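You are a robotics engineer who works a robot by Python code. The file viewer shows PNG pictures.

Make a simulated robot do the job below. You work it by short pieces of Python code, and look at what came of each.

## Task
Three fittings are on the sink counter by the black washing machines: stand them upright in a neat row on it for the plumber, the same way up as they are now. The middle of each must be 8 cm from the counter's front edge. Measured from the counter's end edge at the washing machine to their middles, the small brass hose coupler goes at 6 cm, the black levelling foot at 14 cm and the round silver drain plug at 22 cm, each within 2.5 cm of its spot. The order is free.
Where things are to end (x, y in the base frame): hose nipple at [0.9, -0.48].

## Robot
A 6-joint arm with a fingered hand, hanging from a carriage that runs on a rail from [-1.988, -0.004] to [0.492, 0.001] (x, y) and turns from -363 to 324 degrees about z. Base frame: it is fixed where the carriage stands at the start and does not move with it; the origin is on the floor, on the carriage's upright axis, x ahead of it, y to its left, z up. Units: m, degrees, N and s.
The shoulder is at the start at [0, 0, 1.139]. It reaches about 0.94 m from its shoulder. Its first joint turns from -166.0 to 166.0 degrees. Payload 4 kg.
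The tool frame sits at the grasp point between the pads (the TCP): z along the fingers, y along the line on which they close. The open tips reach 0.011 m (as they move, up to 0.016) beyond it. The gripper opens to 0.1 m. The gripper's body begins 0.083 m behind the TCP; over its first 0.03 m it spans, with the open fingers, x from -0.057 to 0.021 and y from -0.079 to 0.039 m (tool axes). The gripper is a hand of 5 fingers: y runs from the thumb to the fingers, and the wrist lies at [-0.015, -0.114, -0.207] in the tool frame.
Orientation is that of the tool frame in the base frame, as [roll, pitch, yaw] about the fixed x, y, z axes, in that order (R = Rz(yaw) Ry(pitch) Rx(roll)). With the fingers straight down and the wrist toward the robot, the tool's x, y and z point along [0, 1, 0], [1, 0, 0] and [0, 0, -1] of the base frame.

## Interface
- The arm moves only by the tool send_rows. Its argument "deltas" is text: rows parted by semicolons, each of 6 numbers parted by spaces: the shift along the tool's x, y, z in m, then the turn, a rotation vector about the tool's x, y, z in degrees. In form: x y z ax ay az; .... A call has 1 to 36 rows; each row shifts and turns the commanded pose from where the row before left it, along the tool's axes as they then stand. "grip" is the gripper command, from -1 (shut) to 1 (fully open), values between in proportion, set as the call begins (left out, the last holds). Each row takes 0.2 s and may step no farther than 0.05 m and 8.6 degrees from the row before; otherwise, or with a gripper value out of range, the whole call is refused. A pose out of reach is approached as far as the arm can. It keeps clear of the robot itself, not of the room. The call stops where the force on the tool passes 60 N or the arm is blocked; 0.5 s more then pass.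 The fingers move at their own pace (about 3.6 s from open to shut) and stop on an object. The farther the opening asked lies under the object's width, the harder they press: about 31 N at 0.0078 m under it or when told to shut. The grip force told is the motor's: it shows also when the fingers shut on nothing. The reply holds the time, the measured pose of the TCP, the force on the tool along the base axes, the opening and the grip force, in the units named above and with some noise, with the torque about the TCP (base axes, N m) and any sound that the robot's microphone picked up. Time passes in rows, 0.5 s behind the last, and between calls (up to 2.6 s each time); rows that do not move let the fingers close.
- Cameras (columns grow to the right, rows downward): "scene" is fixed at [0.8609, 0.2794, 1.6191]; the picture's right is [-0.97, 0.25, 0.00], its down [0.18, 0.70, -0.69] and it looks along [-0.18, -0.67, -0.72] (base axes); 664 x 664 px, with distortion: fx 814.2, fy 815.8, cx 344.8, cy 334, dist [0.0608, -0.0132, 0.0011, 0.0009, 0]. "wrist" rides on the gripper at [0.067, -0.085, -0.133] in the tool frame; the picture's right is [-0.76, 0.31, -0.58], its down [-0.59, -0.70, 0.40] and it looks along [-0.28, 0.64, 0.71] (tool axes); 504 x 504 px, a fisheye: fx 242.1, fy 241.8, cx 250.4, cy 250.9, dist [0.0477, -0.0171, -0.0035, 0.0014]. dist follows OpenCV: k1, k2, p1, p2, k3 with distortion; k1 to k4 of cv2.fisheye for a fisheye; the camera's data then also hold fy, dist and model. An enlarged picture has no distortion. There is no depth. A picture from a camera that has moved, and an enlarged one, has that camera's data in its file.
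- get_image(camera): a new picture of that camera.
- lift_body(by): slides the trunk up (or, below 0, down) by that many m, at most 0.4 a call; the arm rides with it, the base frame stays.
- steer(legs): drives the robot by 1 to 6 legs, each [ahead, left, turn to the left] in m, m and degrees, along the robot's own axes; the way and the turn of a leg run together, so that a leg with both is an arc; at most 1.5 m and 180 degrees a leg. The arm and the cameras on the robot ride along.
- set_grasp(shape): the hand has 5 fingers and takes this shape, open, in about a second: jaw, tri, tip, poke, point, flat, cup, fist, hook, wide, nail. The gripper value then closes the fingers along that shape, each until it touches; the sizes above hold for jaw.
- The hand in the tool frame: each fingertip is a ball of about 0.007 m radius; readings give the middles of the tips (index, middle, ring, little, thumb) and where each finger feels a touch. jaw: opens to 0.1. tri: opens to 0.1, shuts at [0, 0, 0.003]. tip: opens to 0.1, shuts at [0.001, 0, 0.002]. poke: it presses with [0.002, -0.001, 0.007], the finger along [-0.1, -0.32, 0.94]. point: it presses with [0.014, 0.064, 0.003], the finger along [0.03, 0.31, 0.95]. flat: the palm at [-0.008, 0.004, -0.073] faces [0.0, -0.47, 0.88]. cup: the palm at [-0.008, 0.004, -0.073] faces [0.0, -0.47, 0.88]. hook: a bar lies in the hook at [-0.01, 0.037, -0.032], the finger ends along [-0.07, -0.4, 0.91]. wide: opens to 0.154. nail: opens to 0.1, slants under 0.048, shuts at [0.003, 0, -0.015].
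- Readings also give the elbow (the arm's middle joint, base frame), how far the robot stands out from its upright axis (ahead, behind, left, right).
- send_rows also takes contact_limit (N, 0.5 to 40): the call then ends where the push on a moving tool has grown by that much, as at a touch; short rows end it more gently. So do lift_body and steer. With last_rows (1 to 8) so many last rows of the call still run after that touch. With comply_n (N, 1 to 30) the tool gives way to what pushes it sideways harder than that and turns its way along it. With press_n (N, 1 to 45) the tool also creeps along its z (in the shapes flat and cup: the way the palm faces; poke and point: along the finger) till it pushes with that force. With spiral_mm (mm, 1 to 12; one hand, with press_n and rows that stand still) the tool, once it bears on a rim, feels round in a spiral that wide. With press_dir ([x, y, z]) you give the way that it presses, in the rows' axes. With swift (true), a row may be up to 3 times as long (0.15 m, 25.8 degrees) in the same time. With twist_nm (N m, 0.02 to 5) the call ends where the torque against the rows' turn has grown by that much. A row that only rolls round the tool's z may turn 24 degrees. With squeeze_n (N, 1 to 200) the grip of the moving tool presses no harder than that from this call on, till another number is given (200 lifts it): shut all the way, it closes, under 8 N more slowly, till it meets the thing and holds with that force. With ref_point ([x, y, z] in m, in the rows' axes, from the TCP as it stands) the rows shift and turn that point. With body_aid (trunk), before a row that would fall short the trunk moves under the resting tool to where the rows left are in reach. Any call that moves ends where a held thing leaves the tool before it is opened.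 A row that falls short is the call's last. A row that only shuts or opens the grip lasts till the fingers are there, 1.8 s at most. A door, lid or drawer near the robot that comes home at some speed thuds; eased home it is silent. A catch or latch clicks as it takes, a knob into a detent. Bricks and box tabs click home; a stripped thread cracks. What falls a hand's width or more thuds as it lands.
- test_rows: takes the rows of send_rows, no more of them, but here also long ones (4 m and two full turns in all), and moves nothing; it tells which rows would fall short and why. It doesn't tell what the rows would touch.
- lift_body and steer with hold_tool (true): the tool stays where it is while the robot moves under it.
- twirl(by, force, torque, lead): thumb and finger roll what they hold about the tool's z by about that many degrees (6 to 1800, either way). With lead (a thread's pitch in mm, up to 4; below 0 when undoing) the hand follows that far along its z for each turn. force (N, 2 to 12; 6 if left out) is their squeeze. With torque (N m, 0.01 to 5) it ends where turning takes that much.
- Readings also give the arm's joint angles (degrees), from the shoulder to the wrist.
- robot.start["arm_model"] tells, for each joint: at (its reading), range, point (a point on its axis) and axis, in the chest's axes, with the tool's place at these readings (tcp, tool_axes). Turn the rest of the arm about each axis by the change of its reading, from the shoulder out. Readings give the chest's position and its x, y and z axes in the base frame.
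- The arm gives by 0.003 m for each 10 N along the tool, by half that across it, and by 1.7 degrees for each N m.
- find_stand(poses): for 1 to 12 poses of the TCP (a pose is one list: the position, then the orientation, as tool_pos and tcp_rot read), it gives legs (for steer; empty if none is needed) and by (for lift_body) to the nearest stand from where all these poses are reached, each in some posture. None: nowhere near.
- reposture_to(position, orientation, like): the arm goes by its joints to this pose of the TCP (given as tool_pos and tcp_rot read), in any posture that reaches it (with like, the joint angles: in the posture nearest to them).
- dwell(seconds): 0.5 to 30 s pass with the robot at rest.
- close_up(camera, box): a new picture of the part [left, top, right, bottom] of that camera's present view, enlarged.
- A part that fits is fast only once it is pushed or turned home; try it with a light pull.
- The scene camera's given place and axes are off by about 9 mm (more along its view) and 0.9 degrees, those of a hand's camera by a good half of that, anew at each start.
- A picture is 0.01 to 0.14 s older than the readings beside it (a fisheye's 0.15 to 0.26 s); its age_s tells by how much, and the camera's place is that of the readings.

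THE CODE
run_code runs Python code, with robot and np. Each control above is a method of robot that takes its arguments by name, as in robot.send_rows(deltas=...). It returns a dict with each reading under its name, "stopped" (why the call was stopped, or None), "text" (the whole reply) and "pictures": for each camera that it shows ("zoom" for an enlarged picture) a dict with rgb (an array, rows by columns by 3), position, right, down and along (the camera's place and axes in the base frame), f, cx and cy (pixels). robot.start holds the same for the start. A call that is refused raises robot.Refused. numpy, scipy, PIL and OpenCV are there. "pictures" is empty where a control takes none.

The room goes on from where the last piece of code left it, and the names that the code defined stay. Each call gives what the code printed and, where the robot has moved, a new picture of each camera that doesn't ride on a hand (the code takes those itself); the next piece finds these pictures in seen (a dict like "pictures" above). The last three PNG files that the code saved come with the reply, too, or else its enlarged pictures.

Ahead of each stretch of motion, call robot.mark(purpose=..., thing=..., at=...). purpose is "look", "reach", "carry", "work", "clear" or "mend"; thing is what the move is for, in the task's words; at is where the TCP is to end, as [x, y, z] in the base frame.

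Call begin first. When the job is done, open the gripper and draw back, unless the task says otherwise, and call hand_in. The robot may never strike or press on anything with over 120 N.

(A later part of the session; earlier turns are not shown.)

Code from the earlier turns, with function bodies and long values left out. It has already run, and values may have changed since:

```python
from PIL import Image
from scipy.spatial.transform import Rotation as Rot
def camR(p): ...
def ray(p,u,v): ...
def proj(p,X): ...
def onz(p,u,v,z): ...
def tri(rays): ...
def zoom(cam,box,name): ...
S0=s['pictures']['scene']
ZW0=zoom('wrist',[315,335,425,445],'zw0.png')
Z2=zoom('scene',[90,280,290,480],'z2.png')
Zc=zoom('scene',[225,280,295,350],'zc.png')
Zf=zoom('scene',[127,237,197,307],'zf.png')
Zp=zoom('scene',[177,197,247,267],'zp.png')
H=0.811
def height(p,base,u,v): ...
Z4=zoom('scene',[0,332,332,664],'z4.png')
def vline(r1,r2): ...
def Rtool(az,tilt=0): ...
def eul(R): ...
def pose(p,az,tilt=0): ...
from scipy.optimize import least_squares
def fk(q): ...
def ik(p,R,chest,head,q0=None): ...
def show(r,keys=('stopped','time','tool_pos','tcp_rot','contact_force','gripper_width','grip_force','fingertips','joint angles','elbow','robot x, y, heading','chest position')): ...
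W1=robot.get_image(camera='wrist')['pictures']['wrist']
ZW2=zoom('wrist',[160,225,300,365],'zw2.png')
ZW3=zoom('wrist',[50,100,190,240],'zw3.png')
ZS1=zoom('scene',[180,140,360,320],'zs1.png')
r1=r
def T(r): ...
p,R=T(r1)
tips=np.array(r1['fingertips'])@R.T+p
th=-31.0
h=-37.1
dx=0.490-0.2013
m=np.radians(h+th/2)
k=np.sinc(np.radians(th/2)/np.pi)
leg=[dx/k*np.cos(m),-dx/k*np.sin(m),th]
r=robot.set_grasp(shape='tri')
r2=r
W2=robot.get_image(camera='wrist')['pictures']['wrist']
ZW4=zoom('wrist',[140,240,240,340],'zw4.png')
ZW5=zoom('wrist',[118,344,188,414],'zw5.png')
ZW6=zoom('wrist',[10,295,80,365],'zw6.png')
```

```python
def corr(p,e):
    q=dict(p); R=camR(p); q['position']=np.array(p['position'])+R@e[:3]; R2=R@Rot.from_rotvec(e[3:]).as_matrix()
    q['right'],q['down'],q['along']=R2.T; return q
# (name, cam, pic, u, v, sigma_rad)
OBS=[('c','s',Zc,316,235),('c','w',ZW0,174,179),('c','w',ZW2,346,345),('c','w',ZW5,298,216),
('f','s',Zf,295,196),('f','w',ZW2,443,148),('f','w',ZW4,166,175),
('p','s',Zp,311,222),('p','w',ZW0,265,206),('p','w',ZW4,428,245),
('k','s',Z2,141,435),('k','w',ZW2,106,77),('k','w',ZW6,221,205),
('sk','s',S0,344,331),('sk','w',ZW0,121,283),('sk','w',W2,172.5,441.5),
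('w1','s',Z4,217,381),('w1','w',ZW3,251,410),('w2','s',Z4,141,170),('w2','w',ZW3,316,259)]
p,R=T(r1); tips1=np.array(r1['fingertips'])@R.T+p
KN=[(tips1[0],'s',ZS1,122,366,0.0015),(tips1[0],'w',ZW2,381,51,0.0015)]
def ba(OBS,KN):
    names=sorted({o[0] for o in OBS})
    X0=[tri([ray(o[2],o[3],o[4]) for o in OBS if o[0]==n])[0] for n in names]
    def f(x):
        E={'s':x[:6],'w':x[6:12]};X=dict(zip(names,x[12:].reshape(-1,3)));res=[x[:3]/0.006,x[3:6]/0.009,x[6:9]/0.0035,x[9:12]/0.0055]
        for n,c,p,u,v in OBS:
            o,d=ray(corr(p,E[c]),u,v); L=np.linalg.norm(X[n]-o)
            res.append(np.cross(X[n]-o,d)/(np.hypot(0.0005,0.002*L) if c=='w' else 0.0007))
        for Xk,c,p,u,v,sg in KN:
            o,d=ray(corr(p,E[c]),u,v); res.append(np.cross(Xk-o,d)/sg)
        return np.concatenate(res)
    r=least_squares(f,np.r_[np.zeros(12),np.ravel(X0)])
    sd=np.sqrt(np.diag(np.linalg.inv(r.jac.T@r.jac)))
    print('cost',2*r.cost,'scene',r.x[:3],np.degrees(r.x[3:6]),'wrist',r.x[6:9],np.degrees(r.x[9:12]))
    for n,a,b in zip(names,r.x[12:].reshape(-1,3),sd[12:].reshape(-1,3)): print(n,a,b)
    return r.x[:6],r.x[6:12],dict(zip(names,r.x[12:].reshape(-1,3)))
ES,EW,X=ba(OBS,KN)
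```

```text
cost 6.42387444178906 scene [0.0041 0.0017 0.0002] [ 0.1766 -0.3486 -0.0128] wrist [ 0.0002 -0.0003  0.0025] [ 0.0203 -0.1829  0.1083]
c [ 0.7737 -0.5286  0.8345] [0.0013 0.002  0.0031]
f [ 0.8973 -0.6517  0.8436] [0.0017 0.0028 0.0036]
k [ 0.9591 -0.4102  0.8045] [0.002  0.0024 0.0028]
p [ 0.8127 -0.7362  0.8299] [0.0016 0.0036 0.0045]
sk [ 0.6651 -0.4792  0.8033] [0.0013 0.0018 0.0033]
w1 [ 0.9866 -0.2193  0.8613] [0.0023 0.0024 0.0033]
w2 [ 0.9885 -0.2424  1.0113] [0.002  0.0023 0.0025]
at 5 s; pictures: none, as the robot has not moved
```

```python
from scipy.spatial.transform import Slerp
def bez(ctrl,n=400):
    t=np.linspace(0,1,n)[:,None]; c=[np.array(p,float)[None] for p in ctrl]
    while len(c)>1: c=[(1-t)*a+t*b for a,b in zip(c[:-1],c[1:])]
    return c[0]
def plan(p0,R0,path,R1,vmax=0.035,nmin=3):
    sL=np.r_[0,np.cumsum(np.linalg.norm(np.diff(path,axis=0),axis=1))]; L=sL[-1]
    ang=np.degrees(Rot.from_matrix(R0.T@R1).magnitude())
    n=int(max(nmin,np.ceil(L*1.57/vmax),np.ceil(ang*1.57/6)))
    u=(1-np.cos(np.pi*np.arange(1,n+1)/n))/2
    sl=Slerp([0,1],Rot.from_matrix([R0,R1]))
    return [(np.array([np.interp(a*L,sL,path[:,k]) for k in range(3)]),sl(min(a,1)).as_matrix()) for a in u]
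def rows(p0,R0,poses):
    out=[];p,R=p0,R0
    for p1,R1 in poses:
        d=R.T@(p1-p); w=Rot.from_matrix(R.T@R1).as_rotvec(degrees=True)
        out.append(' '.join('%.5f'%v for v in np.r_[d,w])); p,R=p1,R1
    return '; '.join(out)
CH=np.array([0.488,0.0008,1.139]);HEAD=-67.25
def check(poses):
    q=None
    for p,R in poses:
        q,e,pts=ik(p,R,CH,HEAD,q); print(p,np.round(q),round(e,4),'elbow',pts[2])
last=r2
def go(ctrl,R1,vmax=0.035,nmin=3,dry=False,path=None,**kw):
    global last
    p0,R0=T(last); ps=plan(p0,R0,bez([p0]+list(ctrl)) if path is None else path,R1,vmax,nmin); d=rows(p0,R0,ps)
    if dry:
        check(ps); t=robot.test_rows(deltas=d); print(t['text']); return t
    last=robot.send_rows(deltas=d,**kw); brief(last); return last
def brief(r):
    print('\n'.join(l for l in r['text'].split('\n') if not l.startswith(('trunk','robot x','stands','chest')))); print('stopped:',r['stopped'])
tgt=np.array([0.7737,-0.5286,0.875])
t=go([[0.815,-0.56,0.98],tgt+[0,0,0.05],tgt],Rtool(-60),dry=True)
print({k:v for k,v in t.items() if k!='text'})
```

```text
[ 0.8269 -0.5695  1.099 ] [  -7.   68.   83.  -10. -115.   14.] 0.0 elbow [ 0.6644 -0.3115  1.0365]
[ 0.8252 -0.5682  1.085 ] [  -7.   66.   85.   -9. -114.   13.] 0.0 elbow [ 0.662  -0.3084  1.0237]
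[ 0.822  -0.5656  1.063 ] [  -6.   63.   87.   -8. -114.   11.] 0.0 elbow [ 0.6576 -0.3028  1.0039]
[ 0.8166 -0.5614  1.0351] [  -6.   59.   91.   -6. -113.    9.] 0.0 elbow [ 0.6511 -0.2942  0.9791]
[ 0.8089 -0.5555  1.0039] [  -6.   54.   94.   -5. -111.    6.] 0.0 elbow [ 0.6423 -0.2826  0.9518]
[ 0.7993 -0.5481  0.972 ] [  -5.   49.   98.   -2. -110.    3.] 0.0 elbow [ 0.6321 -0.2686  0.9249]
[ 0.7892 -0.5404  0.9418] [  -5.   45.  101.    0. -108.   -0.] 0.0 elbow [ 0.6215 -0.2534  0.9008]
[ 0.7806 -0.5338  0.9152] [  -5.   41.  103.    3. -106.   -4.] 0.0 elbow [ 0.6121 -0.2388  0.8814]
[ 0.7755 -0.5299  0.8939] [  -5.   38.  104.    5. -105.   -7.] 0.0 elbow [ 0.6055 -0.2271  0.868 ]
[ 0.7738 -0.5287  0.8799] [  -5.   36.  104.    7. -103.   -9.] 0.0 elbow [ 0.6021 -0.2199  0.8607]
[ 0.7737 -0.5286  0.875 ] [  -5.   35.  104.    7. -102.   -9.] 0.0 elbow [ 0.6012 -0.2177  0.8586]
every row is in reach
fingertips at the last pose, as now bent (base frame): [[0.807, -0.572, 0.875], [0.793, -0.582, 0.871], [0.743, -0.527, 0.913], [0.735, -0.535, 0.915], [0.743, -0.478, 0.872]]
{'stopped': None, 'every row is in reach': '', 'fingertips at the last pose, as now bent (base frame)': [[0.807, -0.572, 0.875], [0.793, -0.582, 0.871], [0.743, -0.527, 0.913], [0.735, -0.535, 0.915], [0.743, -0.478, 0.872]], 'pictures': {}}
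at 5 s; pictures: scene
```

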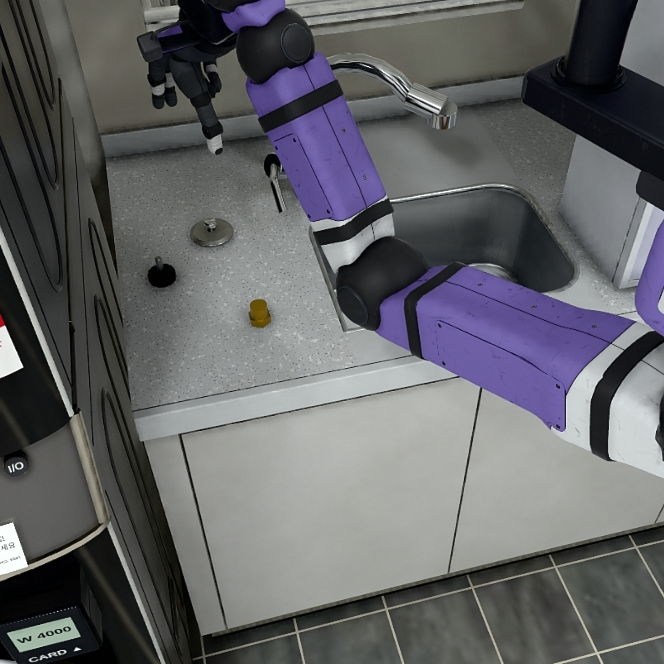

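```python
robot.mark(purpose='reach',thing='brass hose coupler',at=[0.774,-0.529,0.829])
tgt=np.array([0.7737,-0.5286,0.868])
r3=go([[0.815,-0.56,0.98],tgt+[0,0,0.05],tgt],Rtool(-60),grip=0.0)
W3=robot.get_image(camera='wrist')['pictures']['wrist']; Image.fromarray(W3['rgb']).save('w3.png')
def zat(cam,P,pic,half,name):
    u,v=proj(pic,P)[0]; N=pic['rgb'].shape[0]; u=int(np.clip(u,half,N-half));v=int(np.clip(v,half,N-half))
    return zoom(cam,[u-half,v-half,u+half,v+half],name)
ZW7=zat('wrist',X['c'],W3,60,'zw7.png'); print(proj(corr(ZW7,EW),X['c']))
ZS2=zat('scene',X['c']+[0,0,0.015],S0,60,'zs2.png')
def tipsW(r):
    p,R=T(r); return np.array(r['fingertips'])@R.T+p
print(proj(corr(ZW7,EW),tipsW(r3)),proj(corr(ZS2,ES),tipsW(r3)))
```

```text
time: 8.1
tool_pos: [0.7732, -0.5283, 0.8675]
tcp_rot: [-179.9, 0.0, 30.1]
contact_force: [-0.6, -0.4, 0.8]
wrist_torque: [-0.03, 0.04, 0.0]
gripper_width: 0.0506
grip_force: 0.1
shape: tri
fingertips: [[0.0084, 0.0318, 0.0041], [-0.009, 0.0326, 0.0045], [-0.023, -0.017, -0.0408], [-0.0328, -0.0165, -0.0481], [0.0002, -0.0331, 0.0026]]
joint angles: [-4.7, 34.6, 0.0, 103.9, 7.6, -101.6, -9.5]
elbow: [0.5978, -0.2132, 0.8518]
joints allow a turn about the tool's z of: [0.0, 0.0]
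stopped: None
[[267.0551 238.6428]]
[[363.2093  54.785 ]
 [425.4817 100.0665]
 [609.1456 310.2333]
 [696.0108 332.2745]
 [288.2461 376.447 ]] [[234.3587 255.214 ]
 [286.7374 221.3853]
 [448.7865 150.7647]
 [476.4218 107.2673]
 [432.3492 363.7551]]
at 8 s; pictures: scene, w3.png, zw7.png, zs2.png
```

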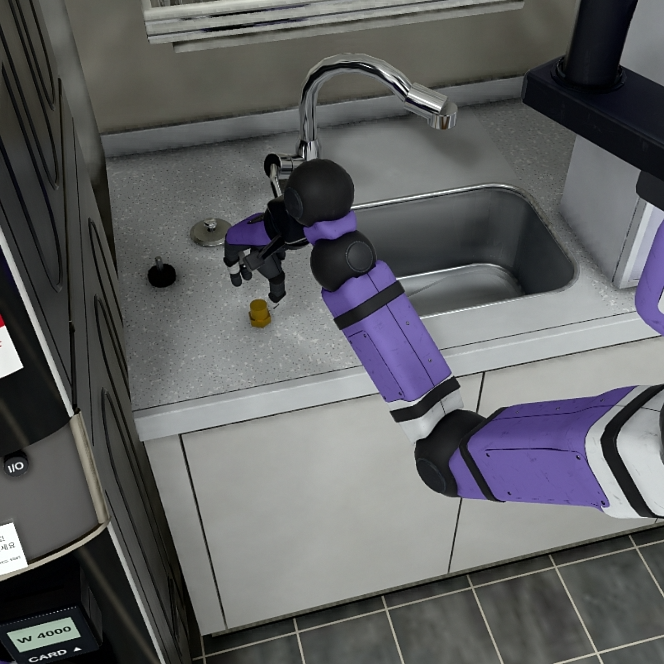

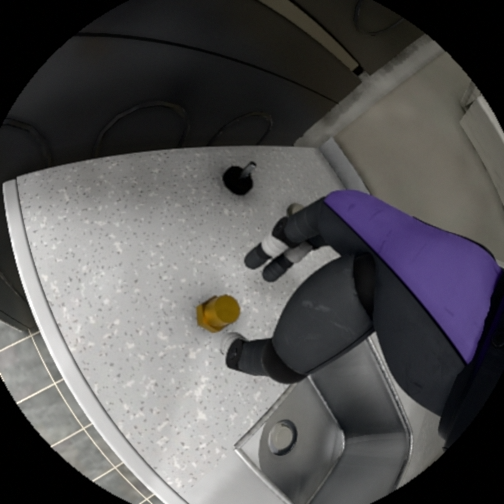

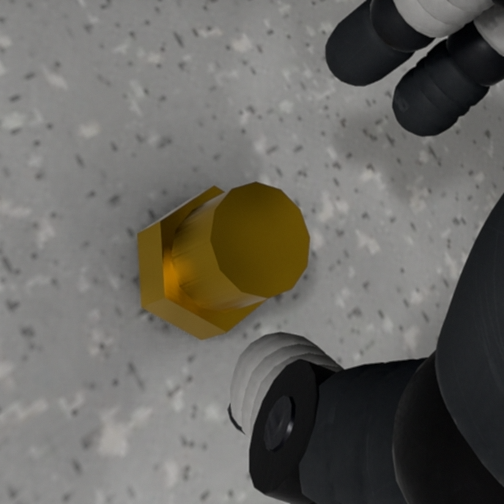

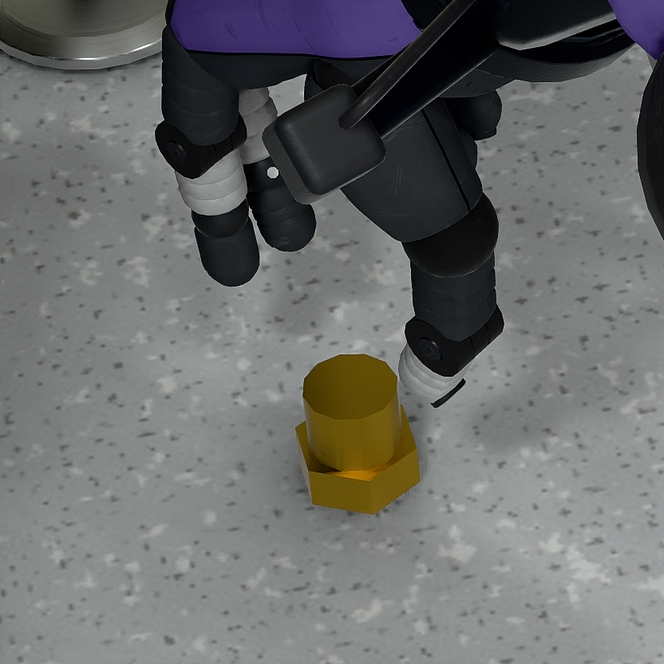

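```python
ZW8=zat('wrist',X['f']-[0,0,0.015],W3,35,'zw8.png'); print(proj(corr(ZW8,EW),X['f']))
ZW9=zat('wrist',X['k'],W3,35,'zw9.png'); print(proj(corr(ZW9,EW),X['k']))
```

```text
[[306.4774 211.4441]]
[[205.7182 275.158 ]]
at 8 s; pictures: zw8.png, zw9.png
```

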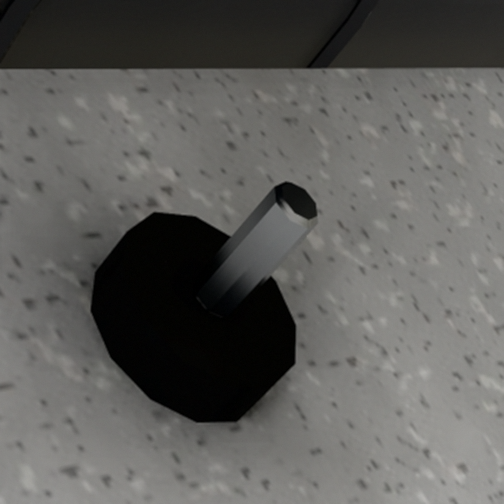

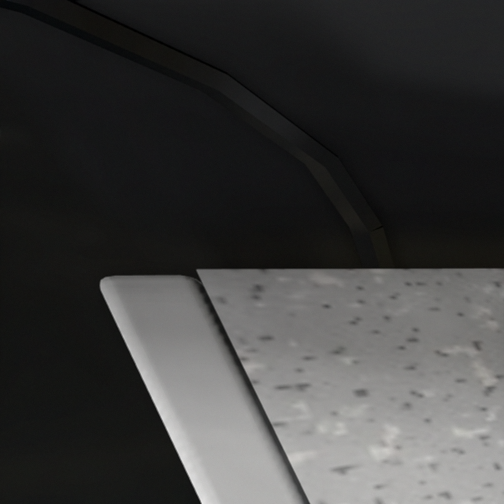

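```python
OBS+=[('c','w',ZW7,260,239),('f','w',ZW8,297,200),('k','w',ZW9,197,269),('sk','w',W3,234.5,447)]
t3=tipsW(r3)
KN+=[(t3[0],'w',ZW7,357,54,0.001),(t3[1],'w',ZW7,425,104,0.001),(t3[0],'s',ZS2,230,258,0.001),(t3[1],'s',ZS2,288,224,0.001)]
ES,EW,X=ba(OBS,KN)
print('trim',onz(corr(ZW9,EW),112,277,X['k'][2]-0.001),onz(corr(ZW6,EW),172,232,X['k'][2]-0.003))
```

```text
cost 24.05469604735187 scene [ 0.0042  0.0005 -0.0009] [ 0.107  -0.3408  0.1099] wrist [ 0.0017 -0.0006  0.0037] [-0.0794 -0.3234  0.1516]
c [ 0.7736 -0.5292  0.8337] [0.0006 0.0019 0.0022]
f [ 0.8972 -0.6507  0.8447] [0.0008 0.0024 0.002 ]
k [ 0.9593 -0.4106  0.8052] [0.0011 0.0021 0.002 ]
p [ 0.8121 -0.7371  0.8291] [0.001  0.0031 0.0029]
sk [ 0.6648 -0.4778  0.8041] [0.0008 0.0015 0.0023]
w1 [ 0.9873 -0.2204  0.8604] [0.0018 0.0022 0.0029]
w2 [ 0.989  -0.2439  1.0108] [0.0017 0.0021 0.0021]
trim [ 0.9589 -0.3981  0.8042] [ 0.9584 -0.3964  0.8022]
at 8 s; pictures: none, as the robot has not moved
```

```python
g=np.array([0.7735,-0.5288,0.8295])
go([g],Rtool(-60),vmax=0.016,grip=-0.2)
Z='0 0 0 0 0 0'
last=robot.send_rows(deltas='; '.join([Z]*3),grip=-1,squeeze_n=10); brief(last); r4=last
W4=robot.get_image(camera='wrist')['pictures']['wrist']
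ZW10=zat('wrist',X['c'],W4,60,'zw10.png'); print(proj(corr(ZW10,EW),X['c']))
ZS3=zat('scene',X['c']+[0,0,0.0],S0,60,'zs3.png')
```

```text
time: 9.4
tool_pos: [0.7715, -0.529, 0.8318]
tcp_rot: [-179.9, 0.1, 30.1]
contact_force: [-0.7, 0.2, -1.1]
wrist_torque: [0.02, 0.0, -0.02]
gripper_width: 0.0402
grip_force: 0.1
shape: tri
fingertips: [[0.0094, 0.0272, 0.0037], [-0.0083, 0.0263, 0.003], [-0.0229, -0.0174, -0.0394], [-0.0345, -0.0163, -0.0478], [-0.0005, -0.0287, 0.002]]
joint angles: [-5.1, 31.2, 0.0, 102.3, 11.1, -96.6, -12.7]
elbow: [0.59, -0.1993, 0.8401]
joints allow a turn about the tool's z of: [0.0, 0.0]
stopped: None
time: 11.5
tool_pos: [0.7714, -0.5288, 0.8317]
tcp_rot: [-179.9, 0.1, 30.1]
contact_force: [-0.3, -0.6, -0.2]
mean force: [-0.07, -0.1, 0.25]
wrist_torque: [-0.03, -0.02, -0.01]
gripper_width: 0.0189
grip_force: 10.1
shape: tri
fingertips: [[0.0095, 0.0166, 0.0033], [-0.0089, 0.0156, 0.0025], [-0.0233, -0.0191, -0.0504], [-0.031, -0.0177, -0.0591], [0.0002, -0.0167, 0.0022]]
touch: [[0.0061, 0.0122, 0.0039], [-0.0064, 0.0121, 0.0035], -, -, [-0.0002, -0.0097, 0.0028]]
joint angles: [-5.1, 31.2, 0.0, 102.3, 11.0, -96.6, -12.7]
elbow: [0.59, -0.1993, 0.8401]
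joints allow a turn about the tool's z of: [0.0, 0.0]
stopped: None
[[251.1111 247.1169]]
at 11 s; pictures: scene, zw10.png, zs3.png
```

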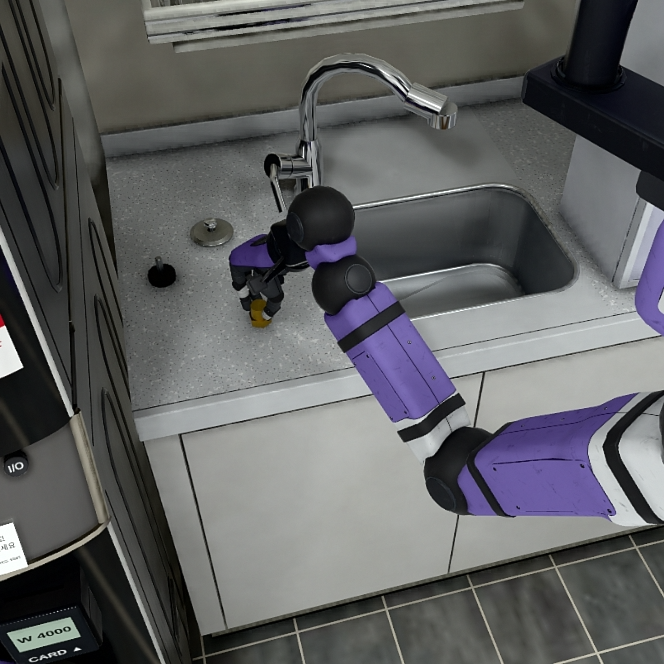

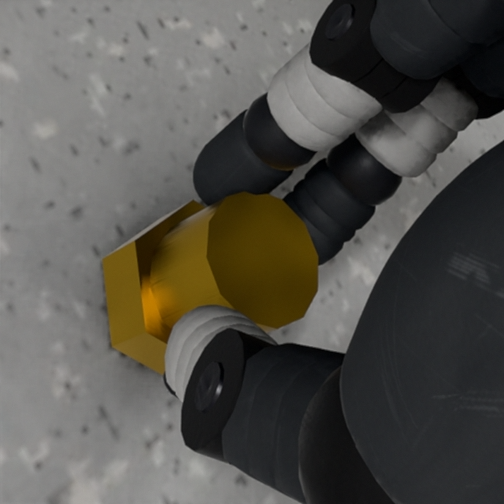

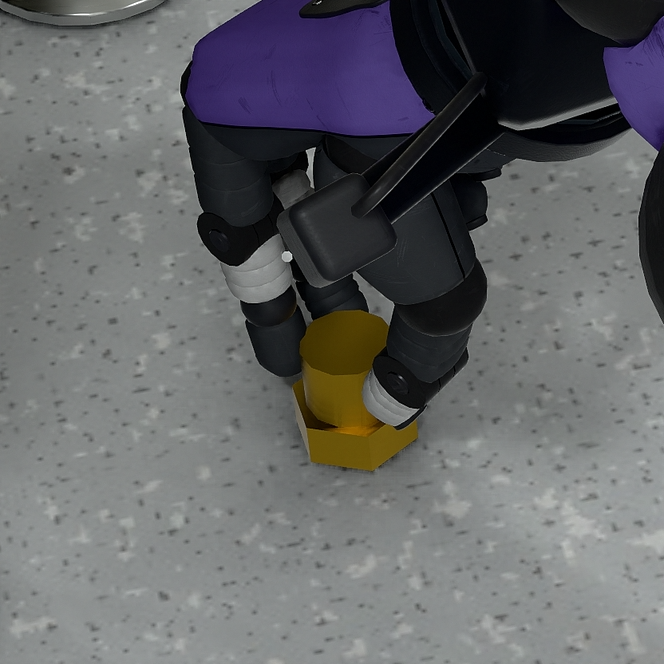

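```python
robot.mark(purpose='carry',thing='brass hose coupler',at=[0.9,-0.479,0.8317])
p0,_=T(last); e=np.array([0.8997,-0.479,0.8385])
ctrl=[p0+[0,0,0.055],e+[0,0,0.048],e]
t=robot.test_rows(deltas=rows(*T(last),plan(*T(last),bez([p0]+ctrl),Rtool(-55),0.028))); print(t['text'])
if t['text'].startswith('every row'):
    r5=go(ctrl,Rtool(-55),vmax=0.028)
    W5=robot.get_image(camera='wrist')['pictures']['wrist']; Image.fromarray(W5['rgb']).save('w5.png')
    ZW11=zat('wrist',X['c'],W4,60,'zw11.png')
```

```text
every row is in reach
fingertips at the last pose, as now bent (base frame): [[0.917, -0.488, 0.833], [0.903, -0.498, 0.834], [0.871, -0.477, 0.887], [0.865, -0.483, 0.896], [0.892, -0.467, 0.835]]
time: 13.4
tool_pos: [0.8869, -0.4855, 0.859]
tcp_rot: [179.8, 0.2, 33.8]
contact_force: [0.0, -0.4, 1.2]
wrist_torque: [0.05, -0.01, 0.01]
gripper_width: 0.0082
grip_force: 0.0
shape: tri
fingertips: [[0.0088, 0.0101, 0.0028], [-0.0097, 0.0111, 0.004], [-0.0237, -0.0172, -0.0408], [-0.0331, -0.0163, -0.0487], [0.0, -0.0091, 0.0021]]
joint angles: [-14.0, 37.3, 0.0, 96.9, -15.6, -97.4, 17.6]
elbow: [0.6387, -0.2055, 0.8633]
joints allow a turn about the tool's z of: [0.0, 0.0]
stopped in row 8: the held thing left the tool; the commanded pose is now the measured one
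stopped: stopped in row 8: the held thing left the tool; the commanded pose is now the measured one
at 14 s; pictures: scene, w5.png, zw11.png
```

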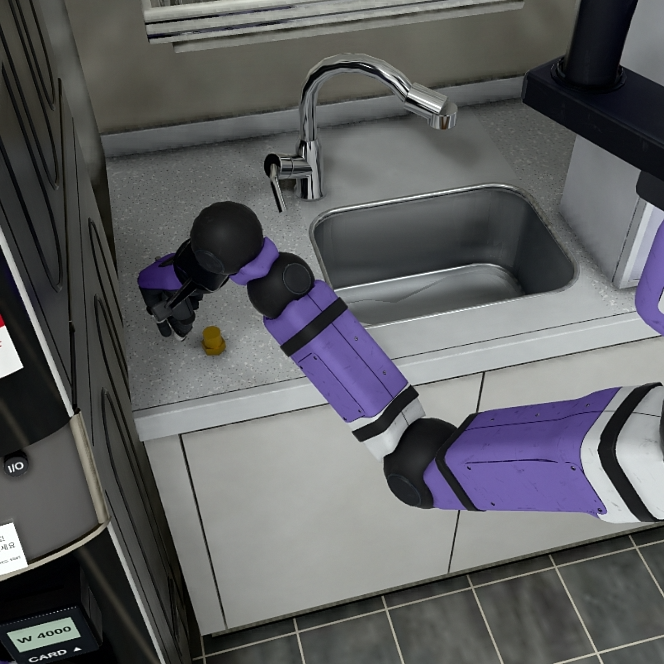

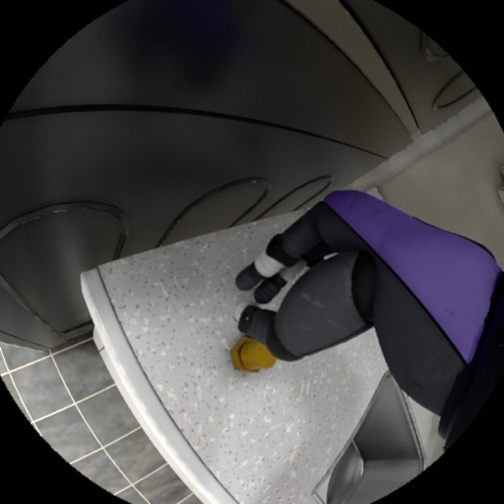

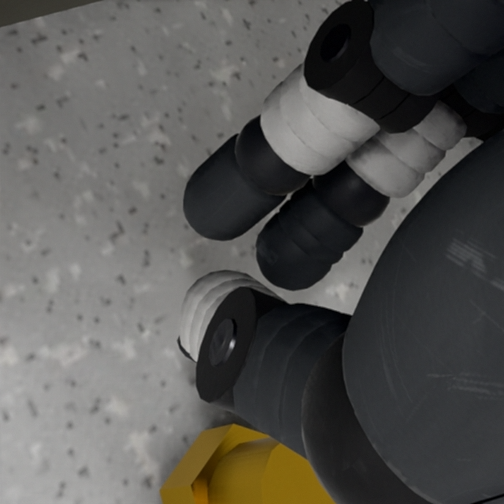

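```python
ZS4=zoom('scene',[178,305,248,375],'zs4.png')
ZW12=zoom('wrist',[210,305,300,395],'zw12.png')
```

```text
at 14 s; pictures: zs4.png, zw12.png
```

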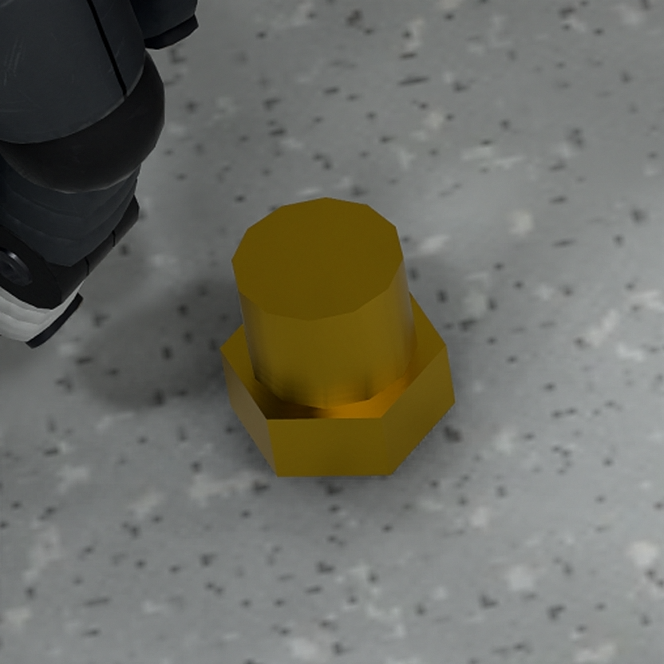

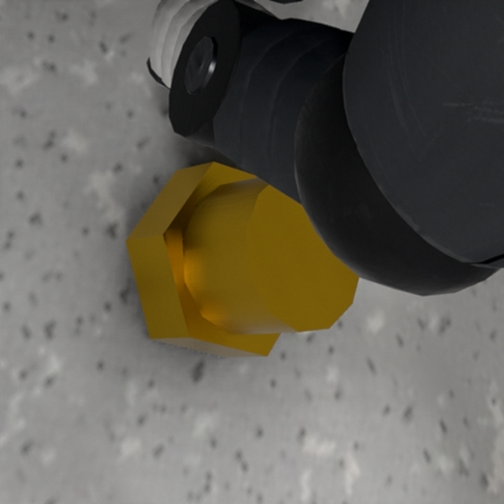

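```python
OBS+=[('c2','s',ZS4,318,258),('c2','w',ZW12,303,257),
('hb1','s',ZS4,278,477),('hb1','w',ZW12,127,240),('hb2','s',ZS4,393,475),('hb2','w',ZW12,149,338),
('ht1','s',ZS4,267,419),('ht1','w',ZW12,163,234),('ht2','s',ZS4,384,418),('ht2','w',ZW12,188,337),
('cg','s',ZS3,345,341),('cg','w',ZW10,263,260)]
t5=tipsW(r5)
print(proj(corr(ZW11,EW),t5[:2]),proj(ZW11,t5[:2]))
ES,EW,X=ba(OBS,KN)
print(tipsW(r4))
```

```text
[[221.7101 204.9949]
 [295.6606 256.8598]] [[226.0775 200.241 ]
 [298.0117 251.4094]]
cost 32.157359940162095 scene [ 0.004   0.0003 -0.0001] [ 0.1056 -0.3202  0.1012] wrist [ 0.0014 -0.001   0.0046] [-0.1645 -0.2908  0.1192]
c [ 0.7736 -0.5295  0.8335] [0.0006 0.0018 0.0022]
c2 [ 0.8434 -0.4907  0.8371] [0.0009 0.0026 0.0029]
cg [ 0.7723 -0.5276  0.8364] [0.001  0.0062 0.0068]
f [ 0.8969 -0.6508  0.8445] [0.0008 0.0023 0.002 ]
hb1 [ 0.8543 -0.4825  0.8037] [0.0008 0.0024 0.003 ]
hb2 [ 0.8386 -0.4784  0.8036] [0.0009 0.0022 0.0028]
ht1 [ 0.8543 -0.4822  0.816 ] [0.0008 0.0024 0.003 ]
ht2 [ 0.8385 -0.4786  0.8155] [0.0009 0.0022 0.0027]
k [ 0.959  -0.4112  0.8048] [0.0011 0.0021 0.002 ]
p [ 0.8118 -0.7369  0.8293] [0.001  0.0031 0.0029]
sk [ 0.6647 -0.4783  0.8036] [0.0008 0.0015 0.0023]
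w1 [ 0.9869 -0.2209  0.8602] [0.0017 0.0022 0.0028]
w2 [ 0.9886 -0.2443  1.0106] [0.0016 0.0021 0.0021]
[[ 0.7879 -0.5384  0.8284]
 [ 0.7715 -0.5468  0.8292]
 [ 0.7418 -0.524   0.8822]
 [ 0.7358 -0.5291  0.8909]
 [ 0.7632 -0.5143  0.8295]]
at 14 s; pictures: none, as the robot has not moved
```

```python
H=0.8038
g=np.array([0.843,-0.4938,0.8262])
robot.mark(purpose='mend',thing='brass hose coupler',at=[float(v) for v in g])
p0,R0=T(last)
up=np.array([g[0],g[1],0.860])
ps=plan(p0,R0,bez([p0,up]),Rtool(-57),nmin=7)+plan(up,Rtool(-57),bez([up,g]),Rtool(-57),nmin=5)
last=robot.send_rows(deltas=rows(p0,R0,ps),grip=-0.15); brief(last); r6=last
ZS5=zoom('scene',[163,280,263,380],'zs5.png')
ZW13=zat('wrist',X['c'],W4,60,'zw13.png')
print(tipsW(last))
```

```text
time: 16.5
tool_pos: [0.844, -0.4948, 0.8257]
tcp_rot: [179.8, 0.1, 33.1]
contact_force: [0.4, 0.2, 0.8]
wrist_torque: [0.0, 0.0, 0.01]
gripper_width: 0.0415
grip_force: 0.1
shape: tri
fingertips: [[0.0087, 0.0286, 0.0041], [-0.0082, 0.0278, 0.0036], [-0.0237, -0.0172, -0.0408], [-0.0327, -0.0152, -0.0484], [0.0002, -0.0285, 0.0035]]
joint angles: [-10.9, 31.5, 0.0, 100.4, -6.0, -94.7, 6.5]
elbow: [0.6153, -0.1875, 0.8409]
joints allow a turn about the tool's z of: [0.0, 0.0]
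stopped: None
[[ 0.8669 -0.514   0.8217]
 [ 0.8523 -0.5226  0.8222]
 [ 0.8147 -0.4932  0.8665]
 [ 0.8083 -0.4997  0.8741]
 [ 0.8286 -0.4708  0.8221]]
at 17 s; pictures: scene, zs5.png, zw13.png
```

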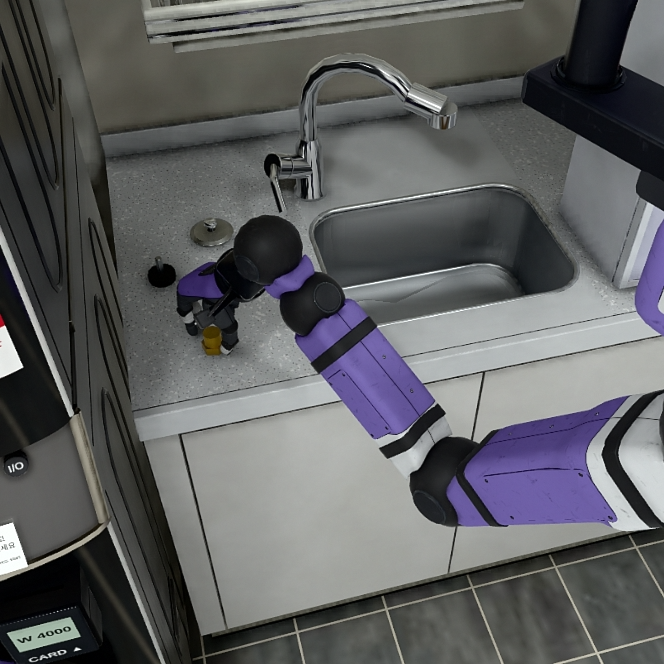

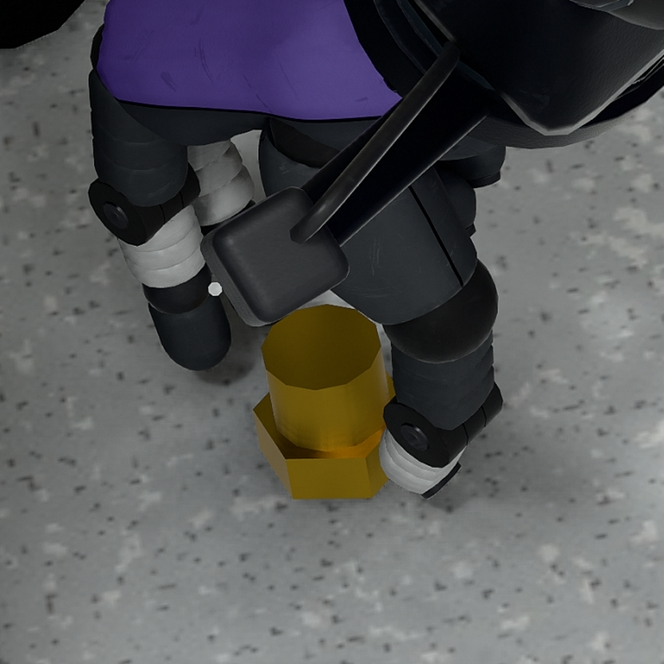

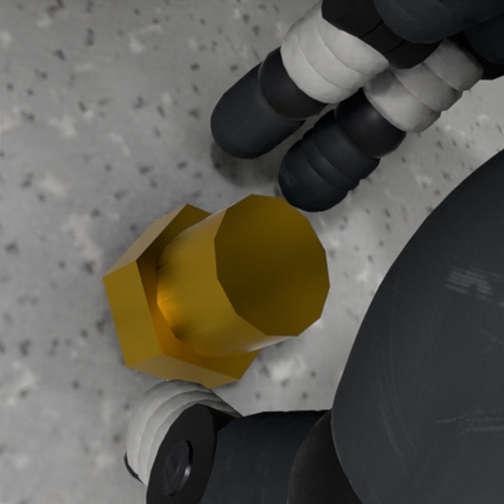

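```python
last=robot.send_rows(deltas='; '.join([Z]*2),grip=-1,squeeze_n=18); brief(last); r7=last
ZS6=zoom('scene',[163,280,263,380],'zs6.png')
ZW14=zat('wrist',X['c'],W4,60,'zw14.png')
print(tipsW(last))
```

```text
time: 18.6
tool_pos: [0.8441, -0.4947, 0.826]
tcp_rot: [179.8, 0.1, 33.1]
contact_force: [0.1, -0.1, 0.8]
mean force: [0.08, -0.01, -0.03]
wrist_torque: [-0.02, 0.0, 0.0]
gripper_width: 0.016
grip_force: 12.9
shape: tri
fingertips: [[0.0086, 0.0142, 0.0043], [-0.0098, 0.0154, 0.0043], [-0.0226, -0.0191, -0.0486], [-0.0311, -0.0181, -0.0579], [0.0001, -0.0154, 0.0024]]
touch: [[0.0061, 0.0107, 0.0043], [-0.006, 0.0121, 0.0052], -, -, [0.0006, -0.0108, 0.0025]]
joint angles: [-10.9, 31.5, 0.0, 100.4, -6.1, -94.7, 6.6]
elbow: [0.6153, -0.1875, 0.8409]
joints allow a turn about the tool's z of: [0.0, 0.0]
stopped: None
[[ 0.8591 -0.5019  0.8217]
 [ 0.8443 -0.513   0.8218]
 [ 0.8147 -0.4909  0.8746]
 [ 0.8081 -0.4963  0.8839]
 [ 0.8358 -0.4818  0.8235]]
at 19 s; pictures: scene, zs6.png, zw14.png
```

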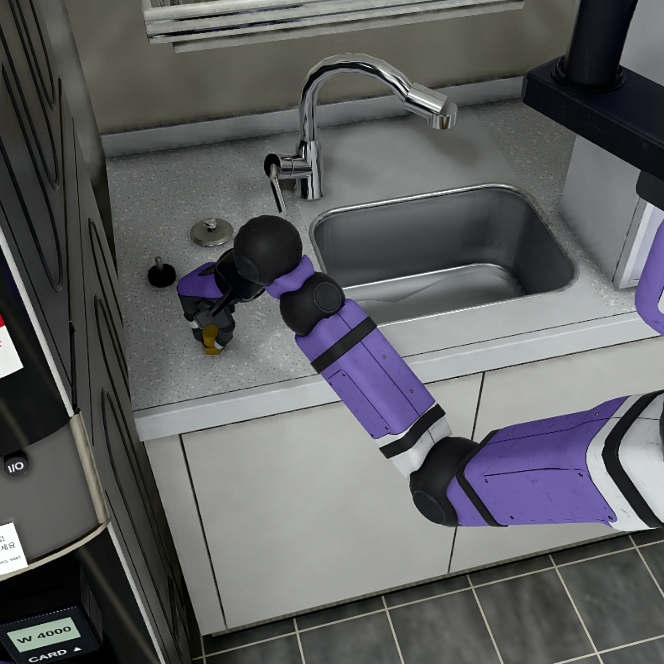

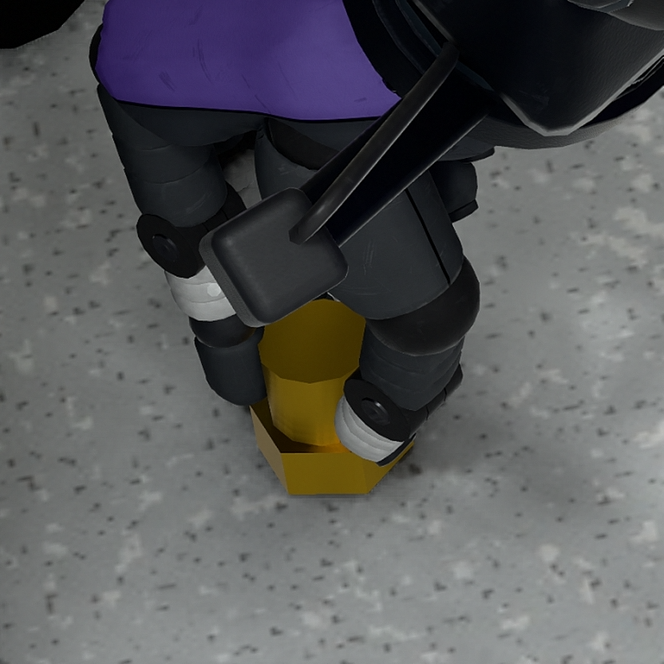

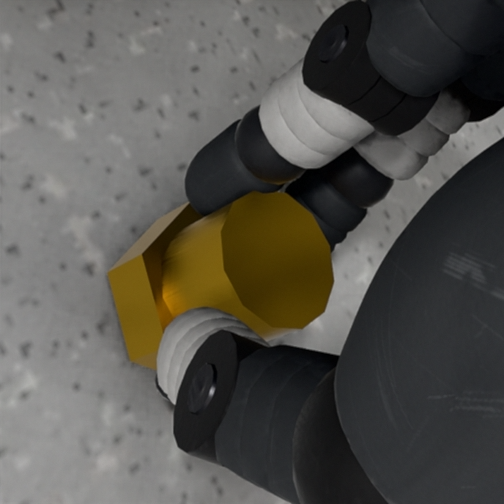

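```python
robot.mark(purpose='carry',thing='brass hose coupler',at=[0.9,-0.479,0.826])
p0,_=T(last); e=np.array([0.8997,-0.479,0.831])
r8=go([p0+[0,0,0.02],e+[0,0,0.014],e],Rtool(-55),vmax=0.016)
ZW15=zat('wrist',X['c'],W4,60,'zw15.png')
ZS7=zoom('scene',[123,295,223,395],'zs7.png')
```

```text
time: 20.4
tool_pos: [0.8992, -0.4779, 0.8302]
tcp_rot: [-179.7, 0.1, 35.0]
contact_force: [-0.3, 0.8, -1.0]
wrist_torque: [-0.01, 0.05, -0.02]
gripper_width: 0.016
grip_force: 12.0
shape: tri
fingertips: [[0.0084, 0.0138, 0.0042], [-0.0098, 0.0154, 0.0043], [-0.023, -0.0185, -0.0554], [-0.0321, -0.0169, -0.0632], [0.0001, -0.0154, 0.0024]]
touch: [[0.0045, 0.0103, 0.0039], [-0.006, 0.0122, 0.0039], -, -, [-0.0002, -0.011, 0.0029]]
joint angles: [-14.4, 35.5, 0.0, 94.8, -20.4, -93.8, 21.9]
elbow: [0.6383, -0.1969, 0.8596]
joints allow a turn about the tool's z of: [0.0, 0.0]
stopped: None
at 20 s; pictures: scene, zw15.png, zs7.png
```

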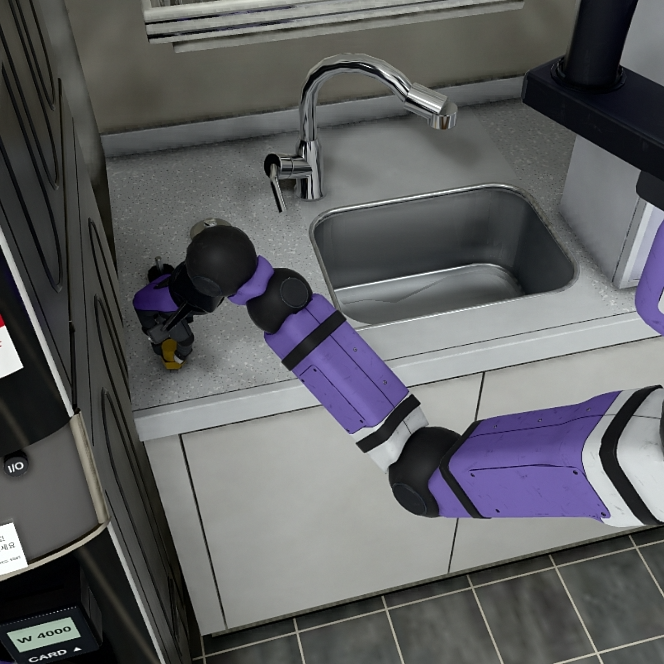

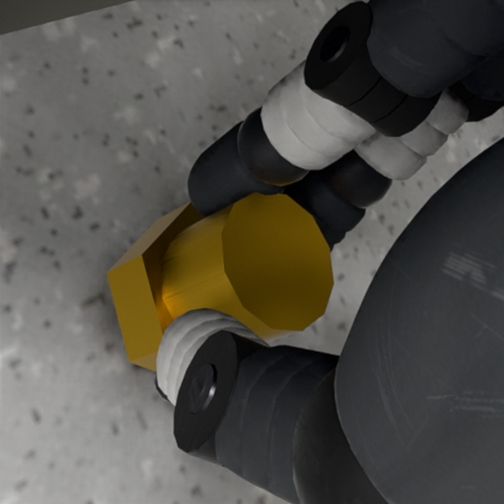

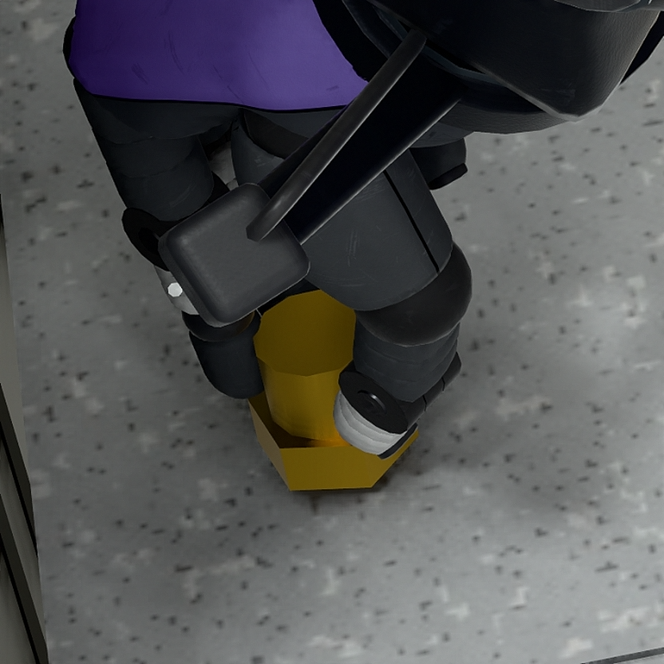

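```python
r9=go([[0.8994,-0.4784,0.8248]],Rtool(-55),nmin=4,contact_limit=3)
ZS8=zoom('scene',[123,295,223,395],'zs8.png')
```

```text
time: 21.6
tool_pos: [0.9007, -0.4783, 0.8272]
tcp_rot: [-179.7, 0.1, 35.0]
contact_force: [0.0, 0.5, -0.4]
wrist_torque: [-0.02, 0.0, 0.01]
gripper_width: 0.016
grip_force: 12.7
shape: tri
fingertips: [[0.0084, 0.0138, 0.0042], [-0.0098, 0.0154, 0.0043], [-0.023, -0.0185, -0.0554], [-0.0321, -0.0169, -0.0632], [0.0001, -0.0154, 0.0024]]
touch: [[0.0042, 0.011, 0.0045], [-0.0061, 0.0123, 0.0037], -, -, [0.0005, -0.0105, 0.0033]]
joint angles: [-14.2, 35.3, 0.0, 94.3, -22.3, -93.1, 23.7]
elbow: [0.6355, -0.1952, 0.8585]
joints allow a turn about the tool's z of: [0.0, 0.0]
stopped: None
at 22 s; pictures: scene, zs8.png
```

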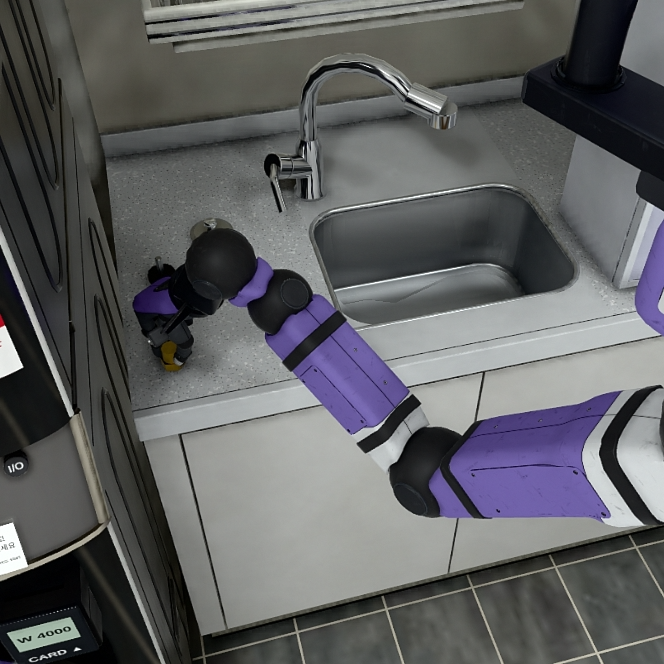

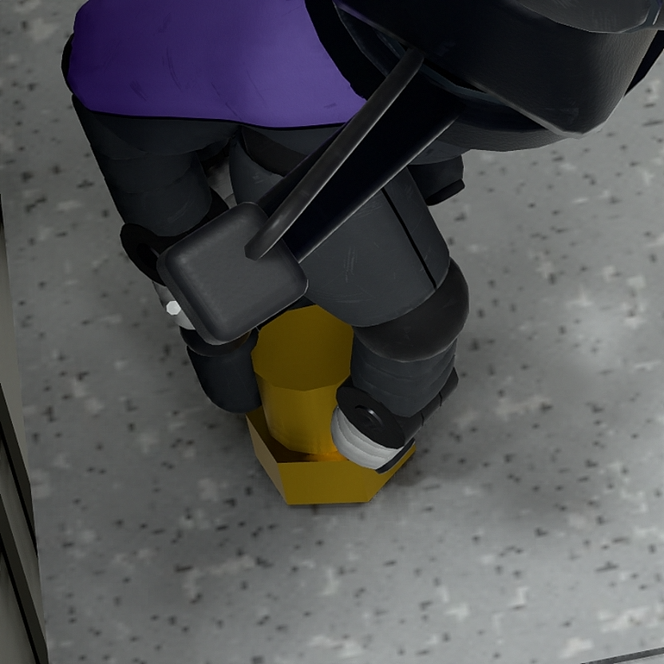

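```python
last=robot.send_rows(deltas='0 0 0.0013 0 0 0; 0 0 0.001 0 0 0',contact_limit=3); brief(last)
```

```text
time: 22.7
tool_pos: [0.901, -0.4783, 0.8271]
tcp_rot: [-179.9, 0.1, 35.1]
contact_force: [-0.2, 0.0, 0.9]
wrist_torque: [-0.01, 0.01, 0.05]
gripper_width: 0.016
grip_force: 16.0
shape: tri
fingertips: [[0.0089, 0.0144, 0.0042], [-0.0096, 0.0153, 0.004], [-0.023, -0.0185, -0.0554], [-0.0321, -0.0169, -0.0632], [0.0001, -0.0154, 0.0024]]
touch: [[0.0058, 0.0102, 0.0036], [-0.0074, 0.0133, 0.006], -, -, [0.0005, -0.0109, 0.0025]]
joint angles: [-14.2, 35.3, 0.0, 94.3, -22.7, -93.0, 24.0]
elbow: [0.6355, -0.1952, 0.8585]
joints allow a turn about the tool's z of: [0.0, 0.0]
stopped in row 2: the force on the tool changed by as much as was asked; the commanded pose now lies on the row's line, as far along as the tool got
stopped: stopped in row 2: the force on the tool changed by as much as was asked; the commanded pose now lies on the row's line, as far along as the tool got
at 23 s; pictures: scene
```

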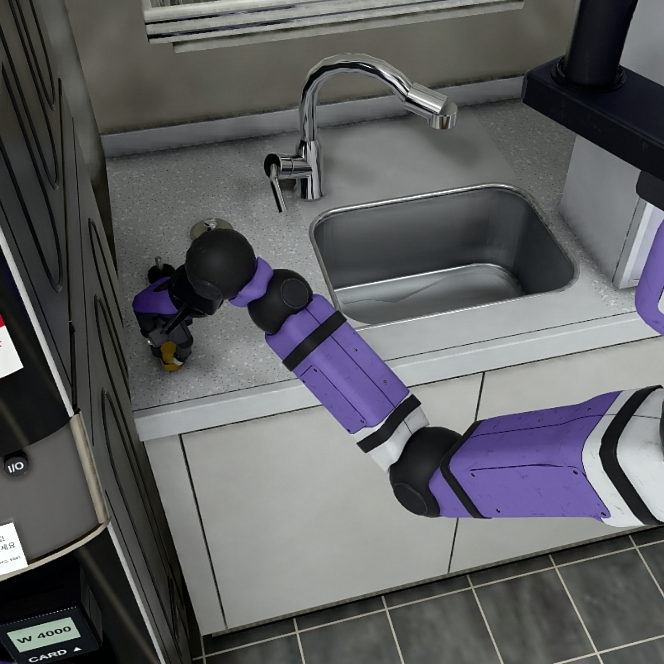

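```python
def arch(p0,p1,ztop,v0,v1):
    # straight up by v0, rounded over at ztop, straight down by v1
    p0=np.array(p0,float);p1=np.array(p1,float)
    a=p0+[0,0,v0]; b=p1+[0,0,v1]; A=np.r_[p0[:2],ztop]; B=np.r_[p1[:2],ztop]; M=(A+B)/2
    return np.vstack([bez([p0,a],50),bez([a,A,M],150)[1:],bez([M,B,b],150)[1:],bez([b,p1],50)[1:]])
robot.mark(purpose='clear',thing='brass hose coupler',at=[0.901,-0.478,0.827])
last=robot.send_rows(deltas=Z,grip=-0.24); brief(last)
ZW16=zat('wrist',X['c'],W4,60,'zw16.png')
g=np.array([0.8958,-0.6491,0.831])
p0,R0=T(last); path=arch(p0,g,0.885,0.02,0.026)
t=robot.test_rows(deltas=rows(p0,R0,plan(p0,R0,path,Rtool(-58),0.028))); print(t['text'])
if t['text'].startswith('every row') and last['gripper_width']>0.034:
    robot.mark(purpose='reach',thing='black levelling foot',at=[float(v) for v in g])
    r10=go(None,Rtool(-58),vmax=0.028,path=path)
    ZW17=zat('wrist',X['c'],W4,60,'zw17.png'); print(proj(corr(ZW17,EW),X['f']))
    ZS9=zoom('scene',[100,200,280,380],'zs9.png')
```

```text
time: 24.2
tool_pos: [0.901, -0.4783, 0.8267]
tcp_rot: [-179.8, 0.0, 35.1]
contact_force: [0.1, -0.2, 0.7]
mean force: [0.02, -0.06, 0.31]
wrist_torque: [0.01, 0.02, 0.01]
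gripper_width: 0.037
grip_force: 0.0
shape: tri
fingertips: [[0.0088, 0.0263, 0.0041], [-0.0082, 0.0268, 0.0044], [-0.0236, -0.017, -0.0421], [-0.033, -0.0155, -0.0492], [0.0001, -0.0274, 0.0029]]
joint angles: [-14.2, 35.3, 0.0, 94.2, -22.7, -93.0, 24.0]
elbow: [0.6355, -0.1952, 0.8585]
joints allow a turn about the tool's z of: [0.0, 0.0]
stopped: None
every row is in reach
fingertips at the last pose, as now bent (base frame): [[0.916, -0.667, 0.827], [0.901, -0.677, 0.827], [0.865, -0.648, 0.873], [0.858, -0.653, 0.881], [0.881, -0.627, 0.828]]
time: 27.9
tool_pos: [0.8936, -0.6496, 0.8308]
tcp_rot: [179.6, 0.2, 32.2]
contact_force: [-0.2, 0.1, -0.5]
wrist_torque: [-0.01, 0.03, 0.04]
gripper_width: 0.0371
grip_force: 0.1
shape: tri
fingertips: [[0.0082, 0.0253, 0.0041], [-0.0082, 0.0268, 0.0044], [-0.0235, -0.0168, -0.0412], [-0.0322, -0.0155, -0.0495], [0.0017, -0.0263, 0.0024]]
joint angles: [-7.5, 56.2, 0.0, 53.1, -3.7, -71.9, 1.9]
elbow: [0.6536, -0.2857, 0.9627]
joints allow a turn about the tool's z of: [0.0, 0.0]
stopped: None
[[283.0002 230.8893]]
at 28 s; pictures: scene, zw16.png, zw17.png, zs9.png
```

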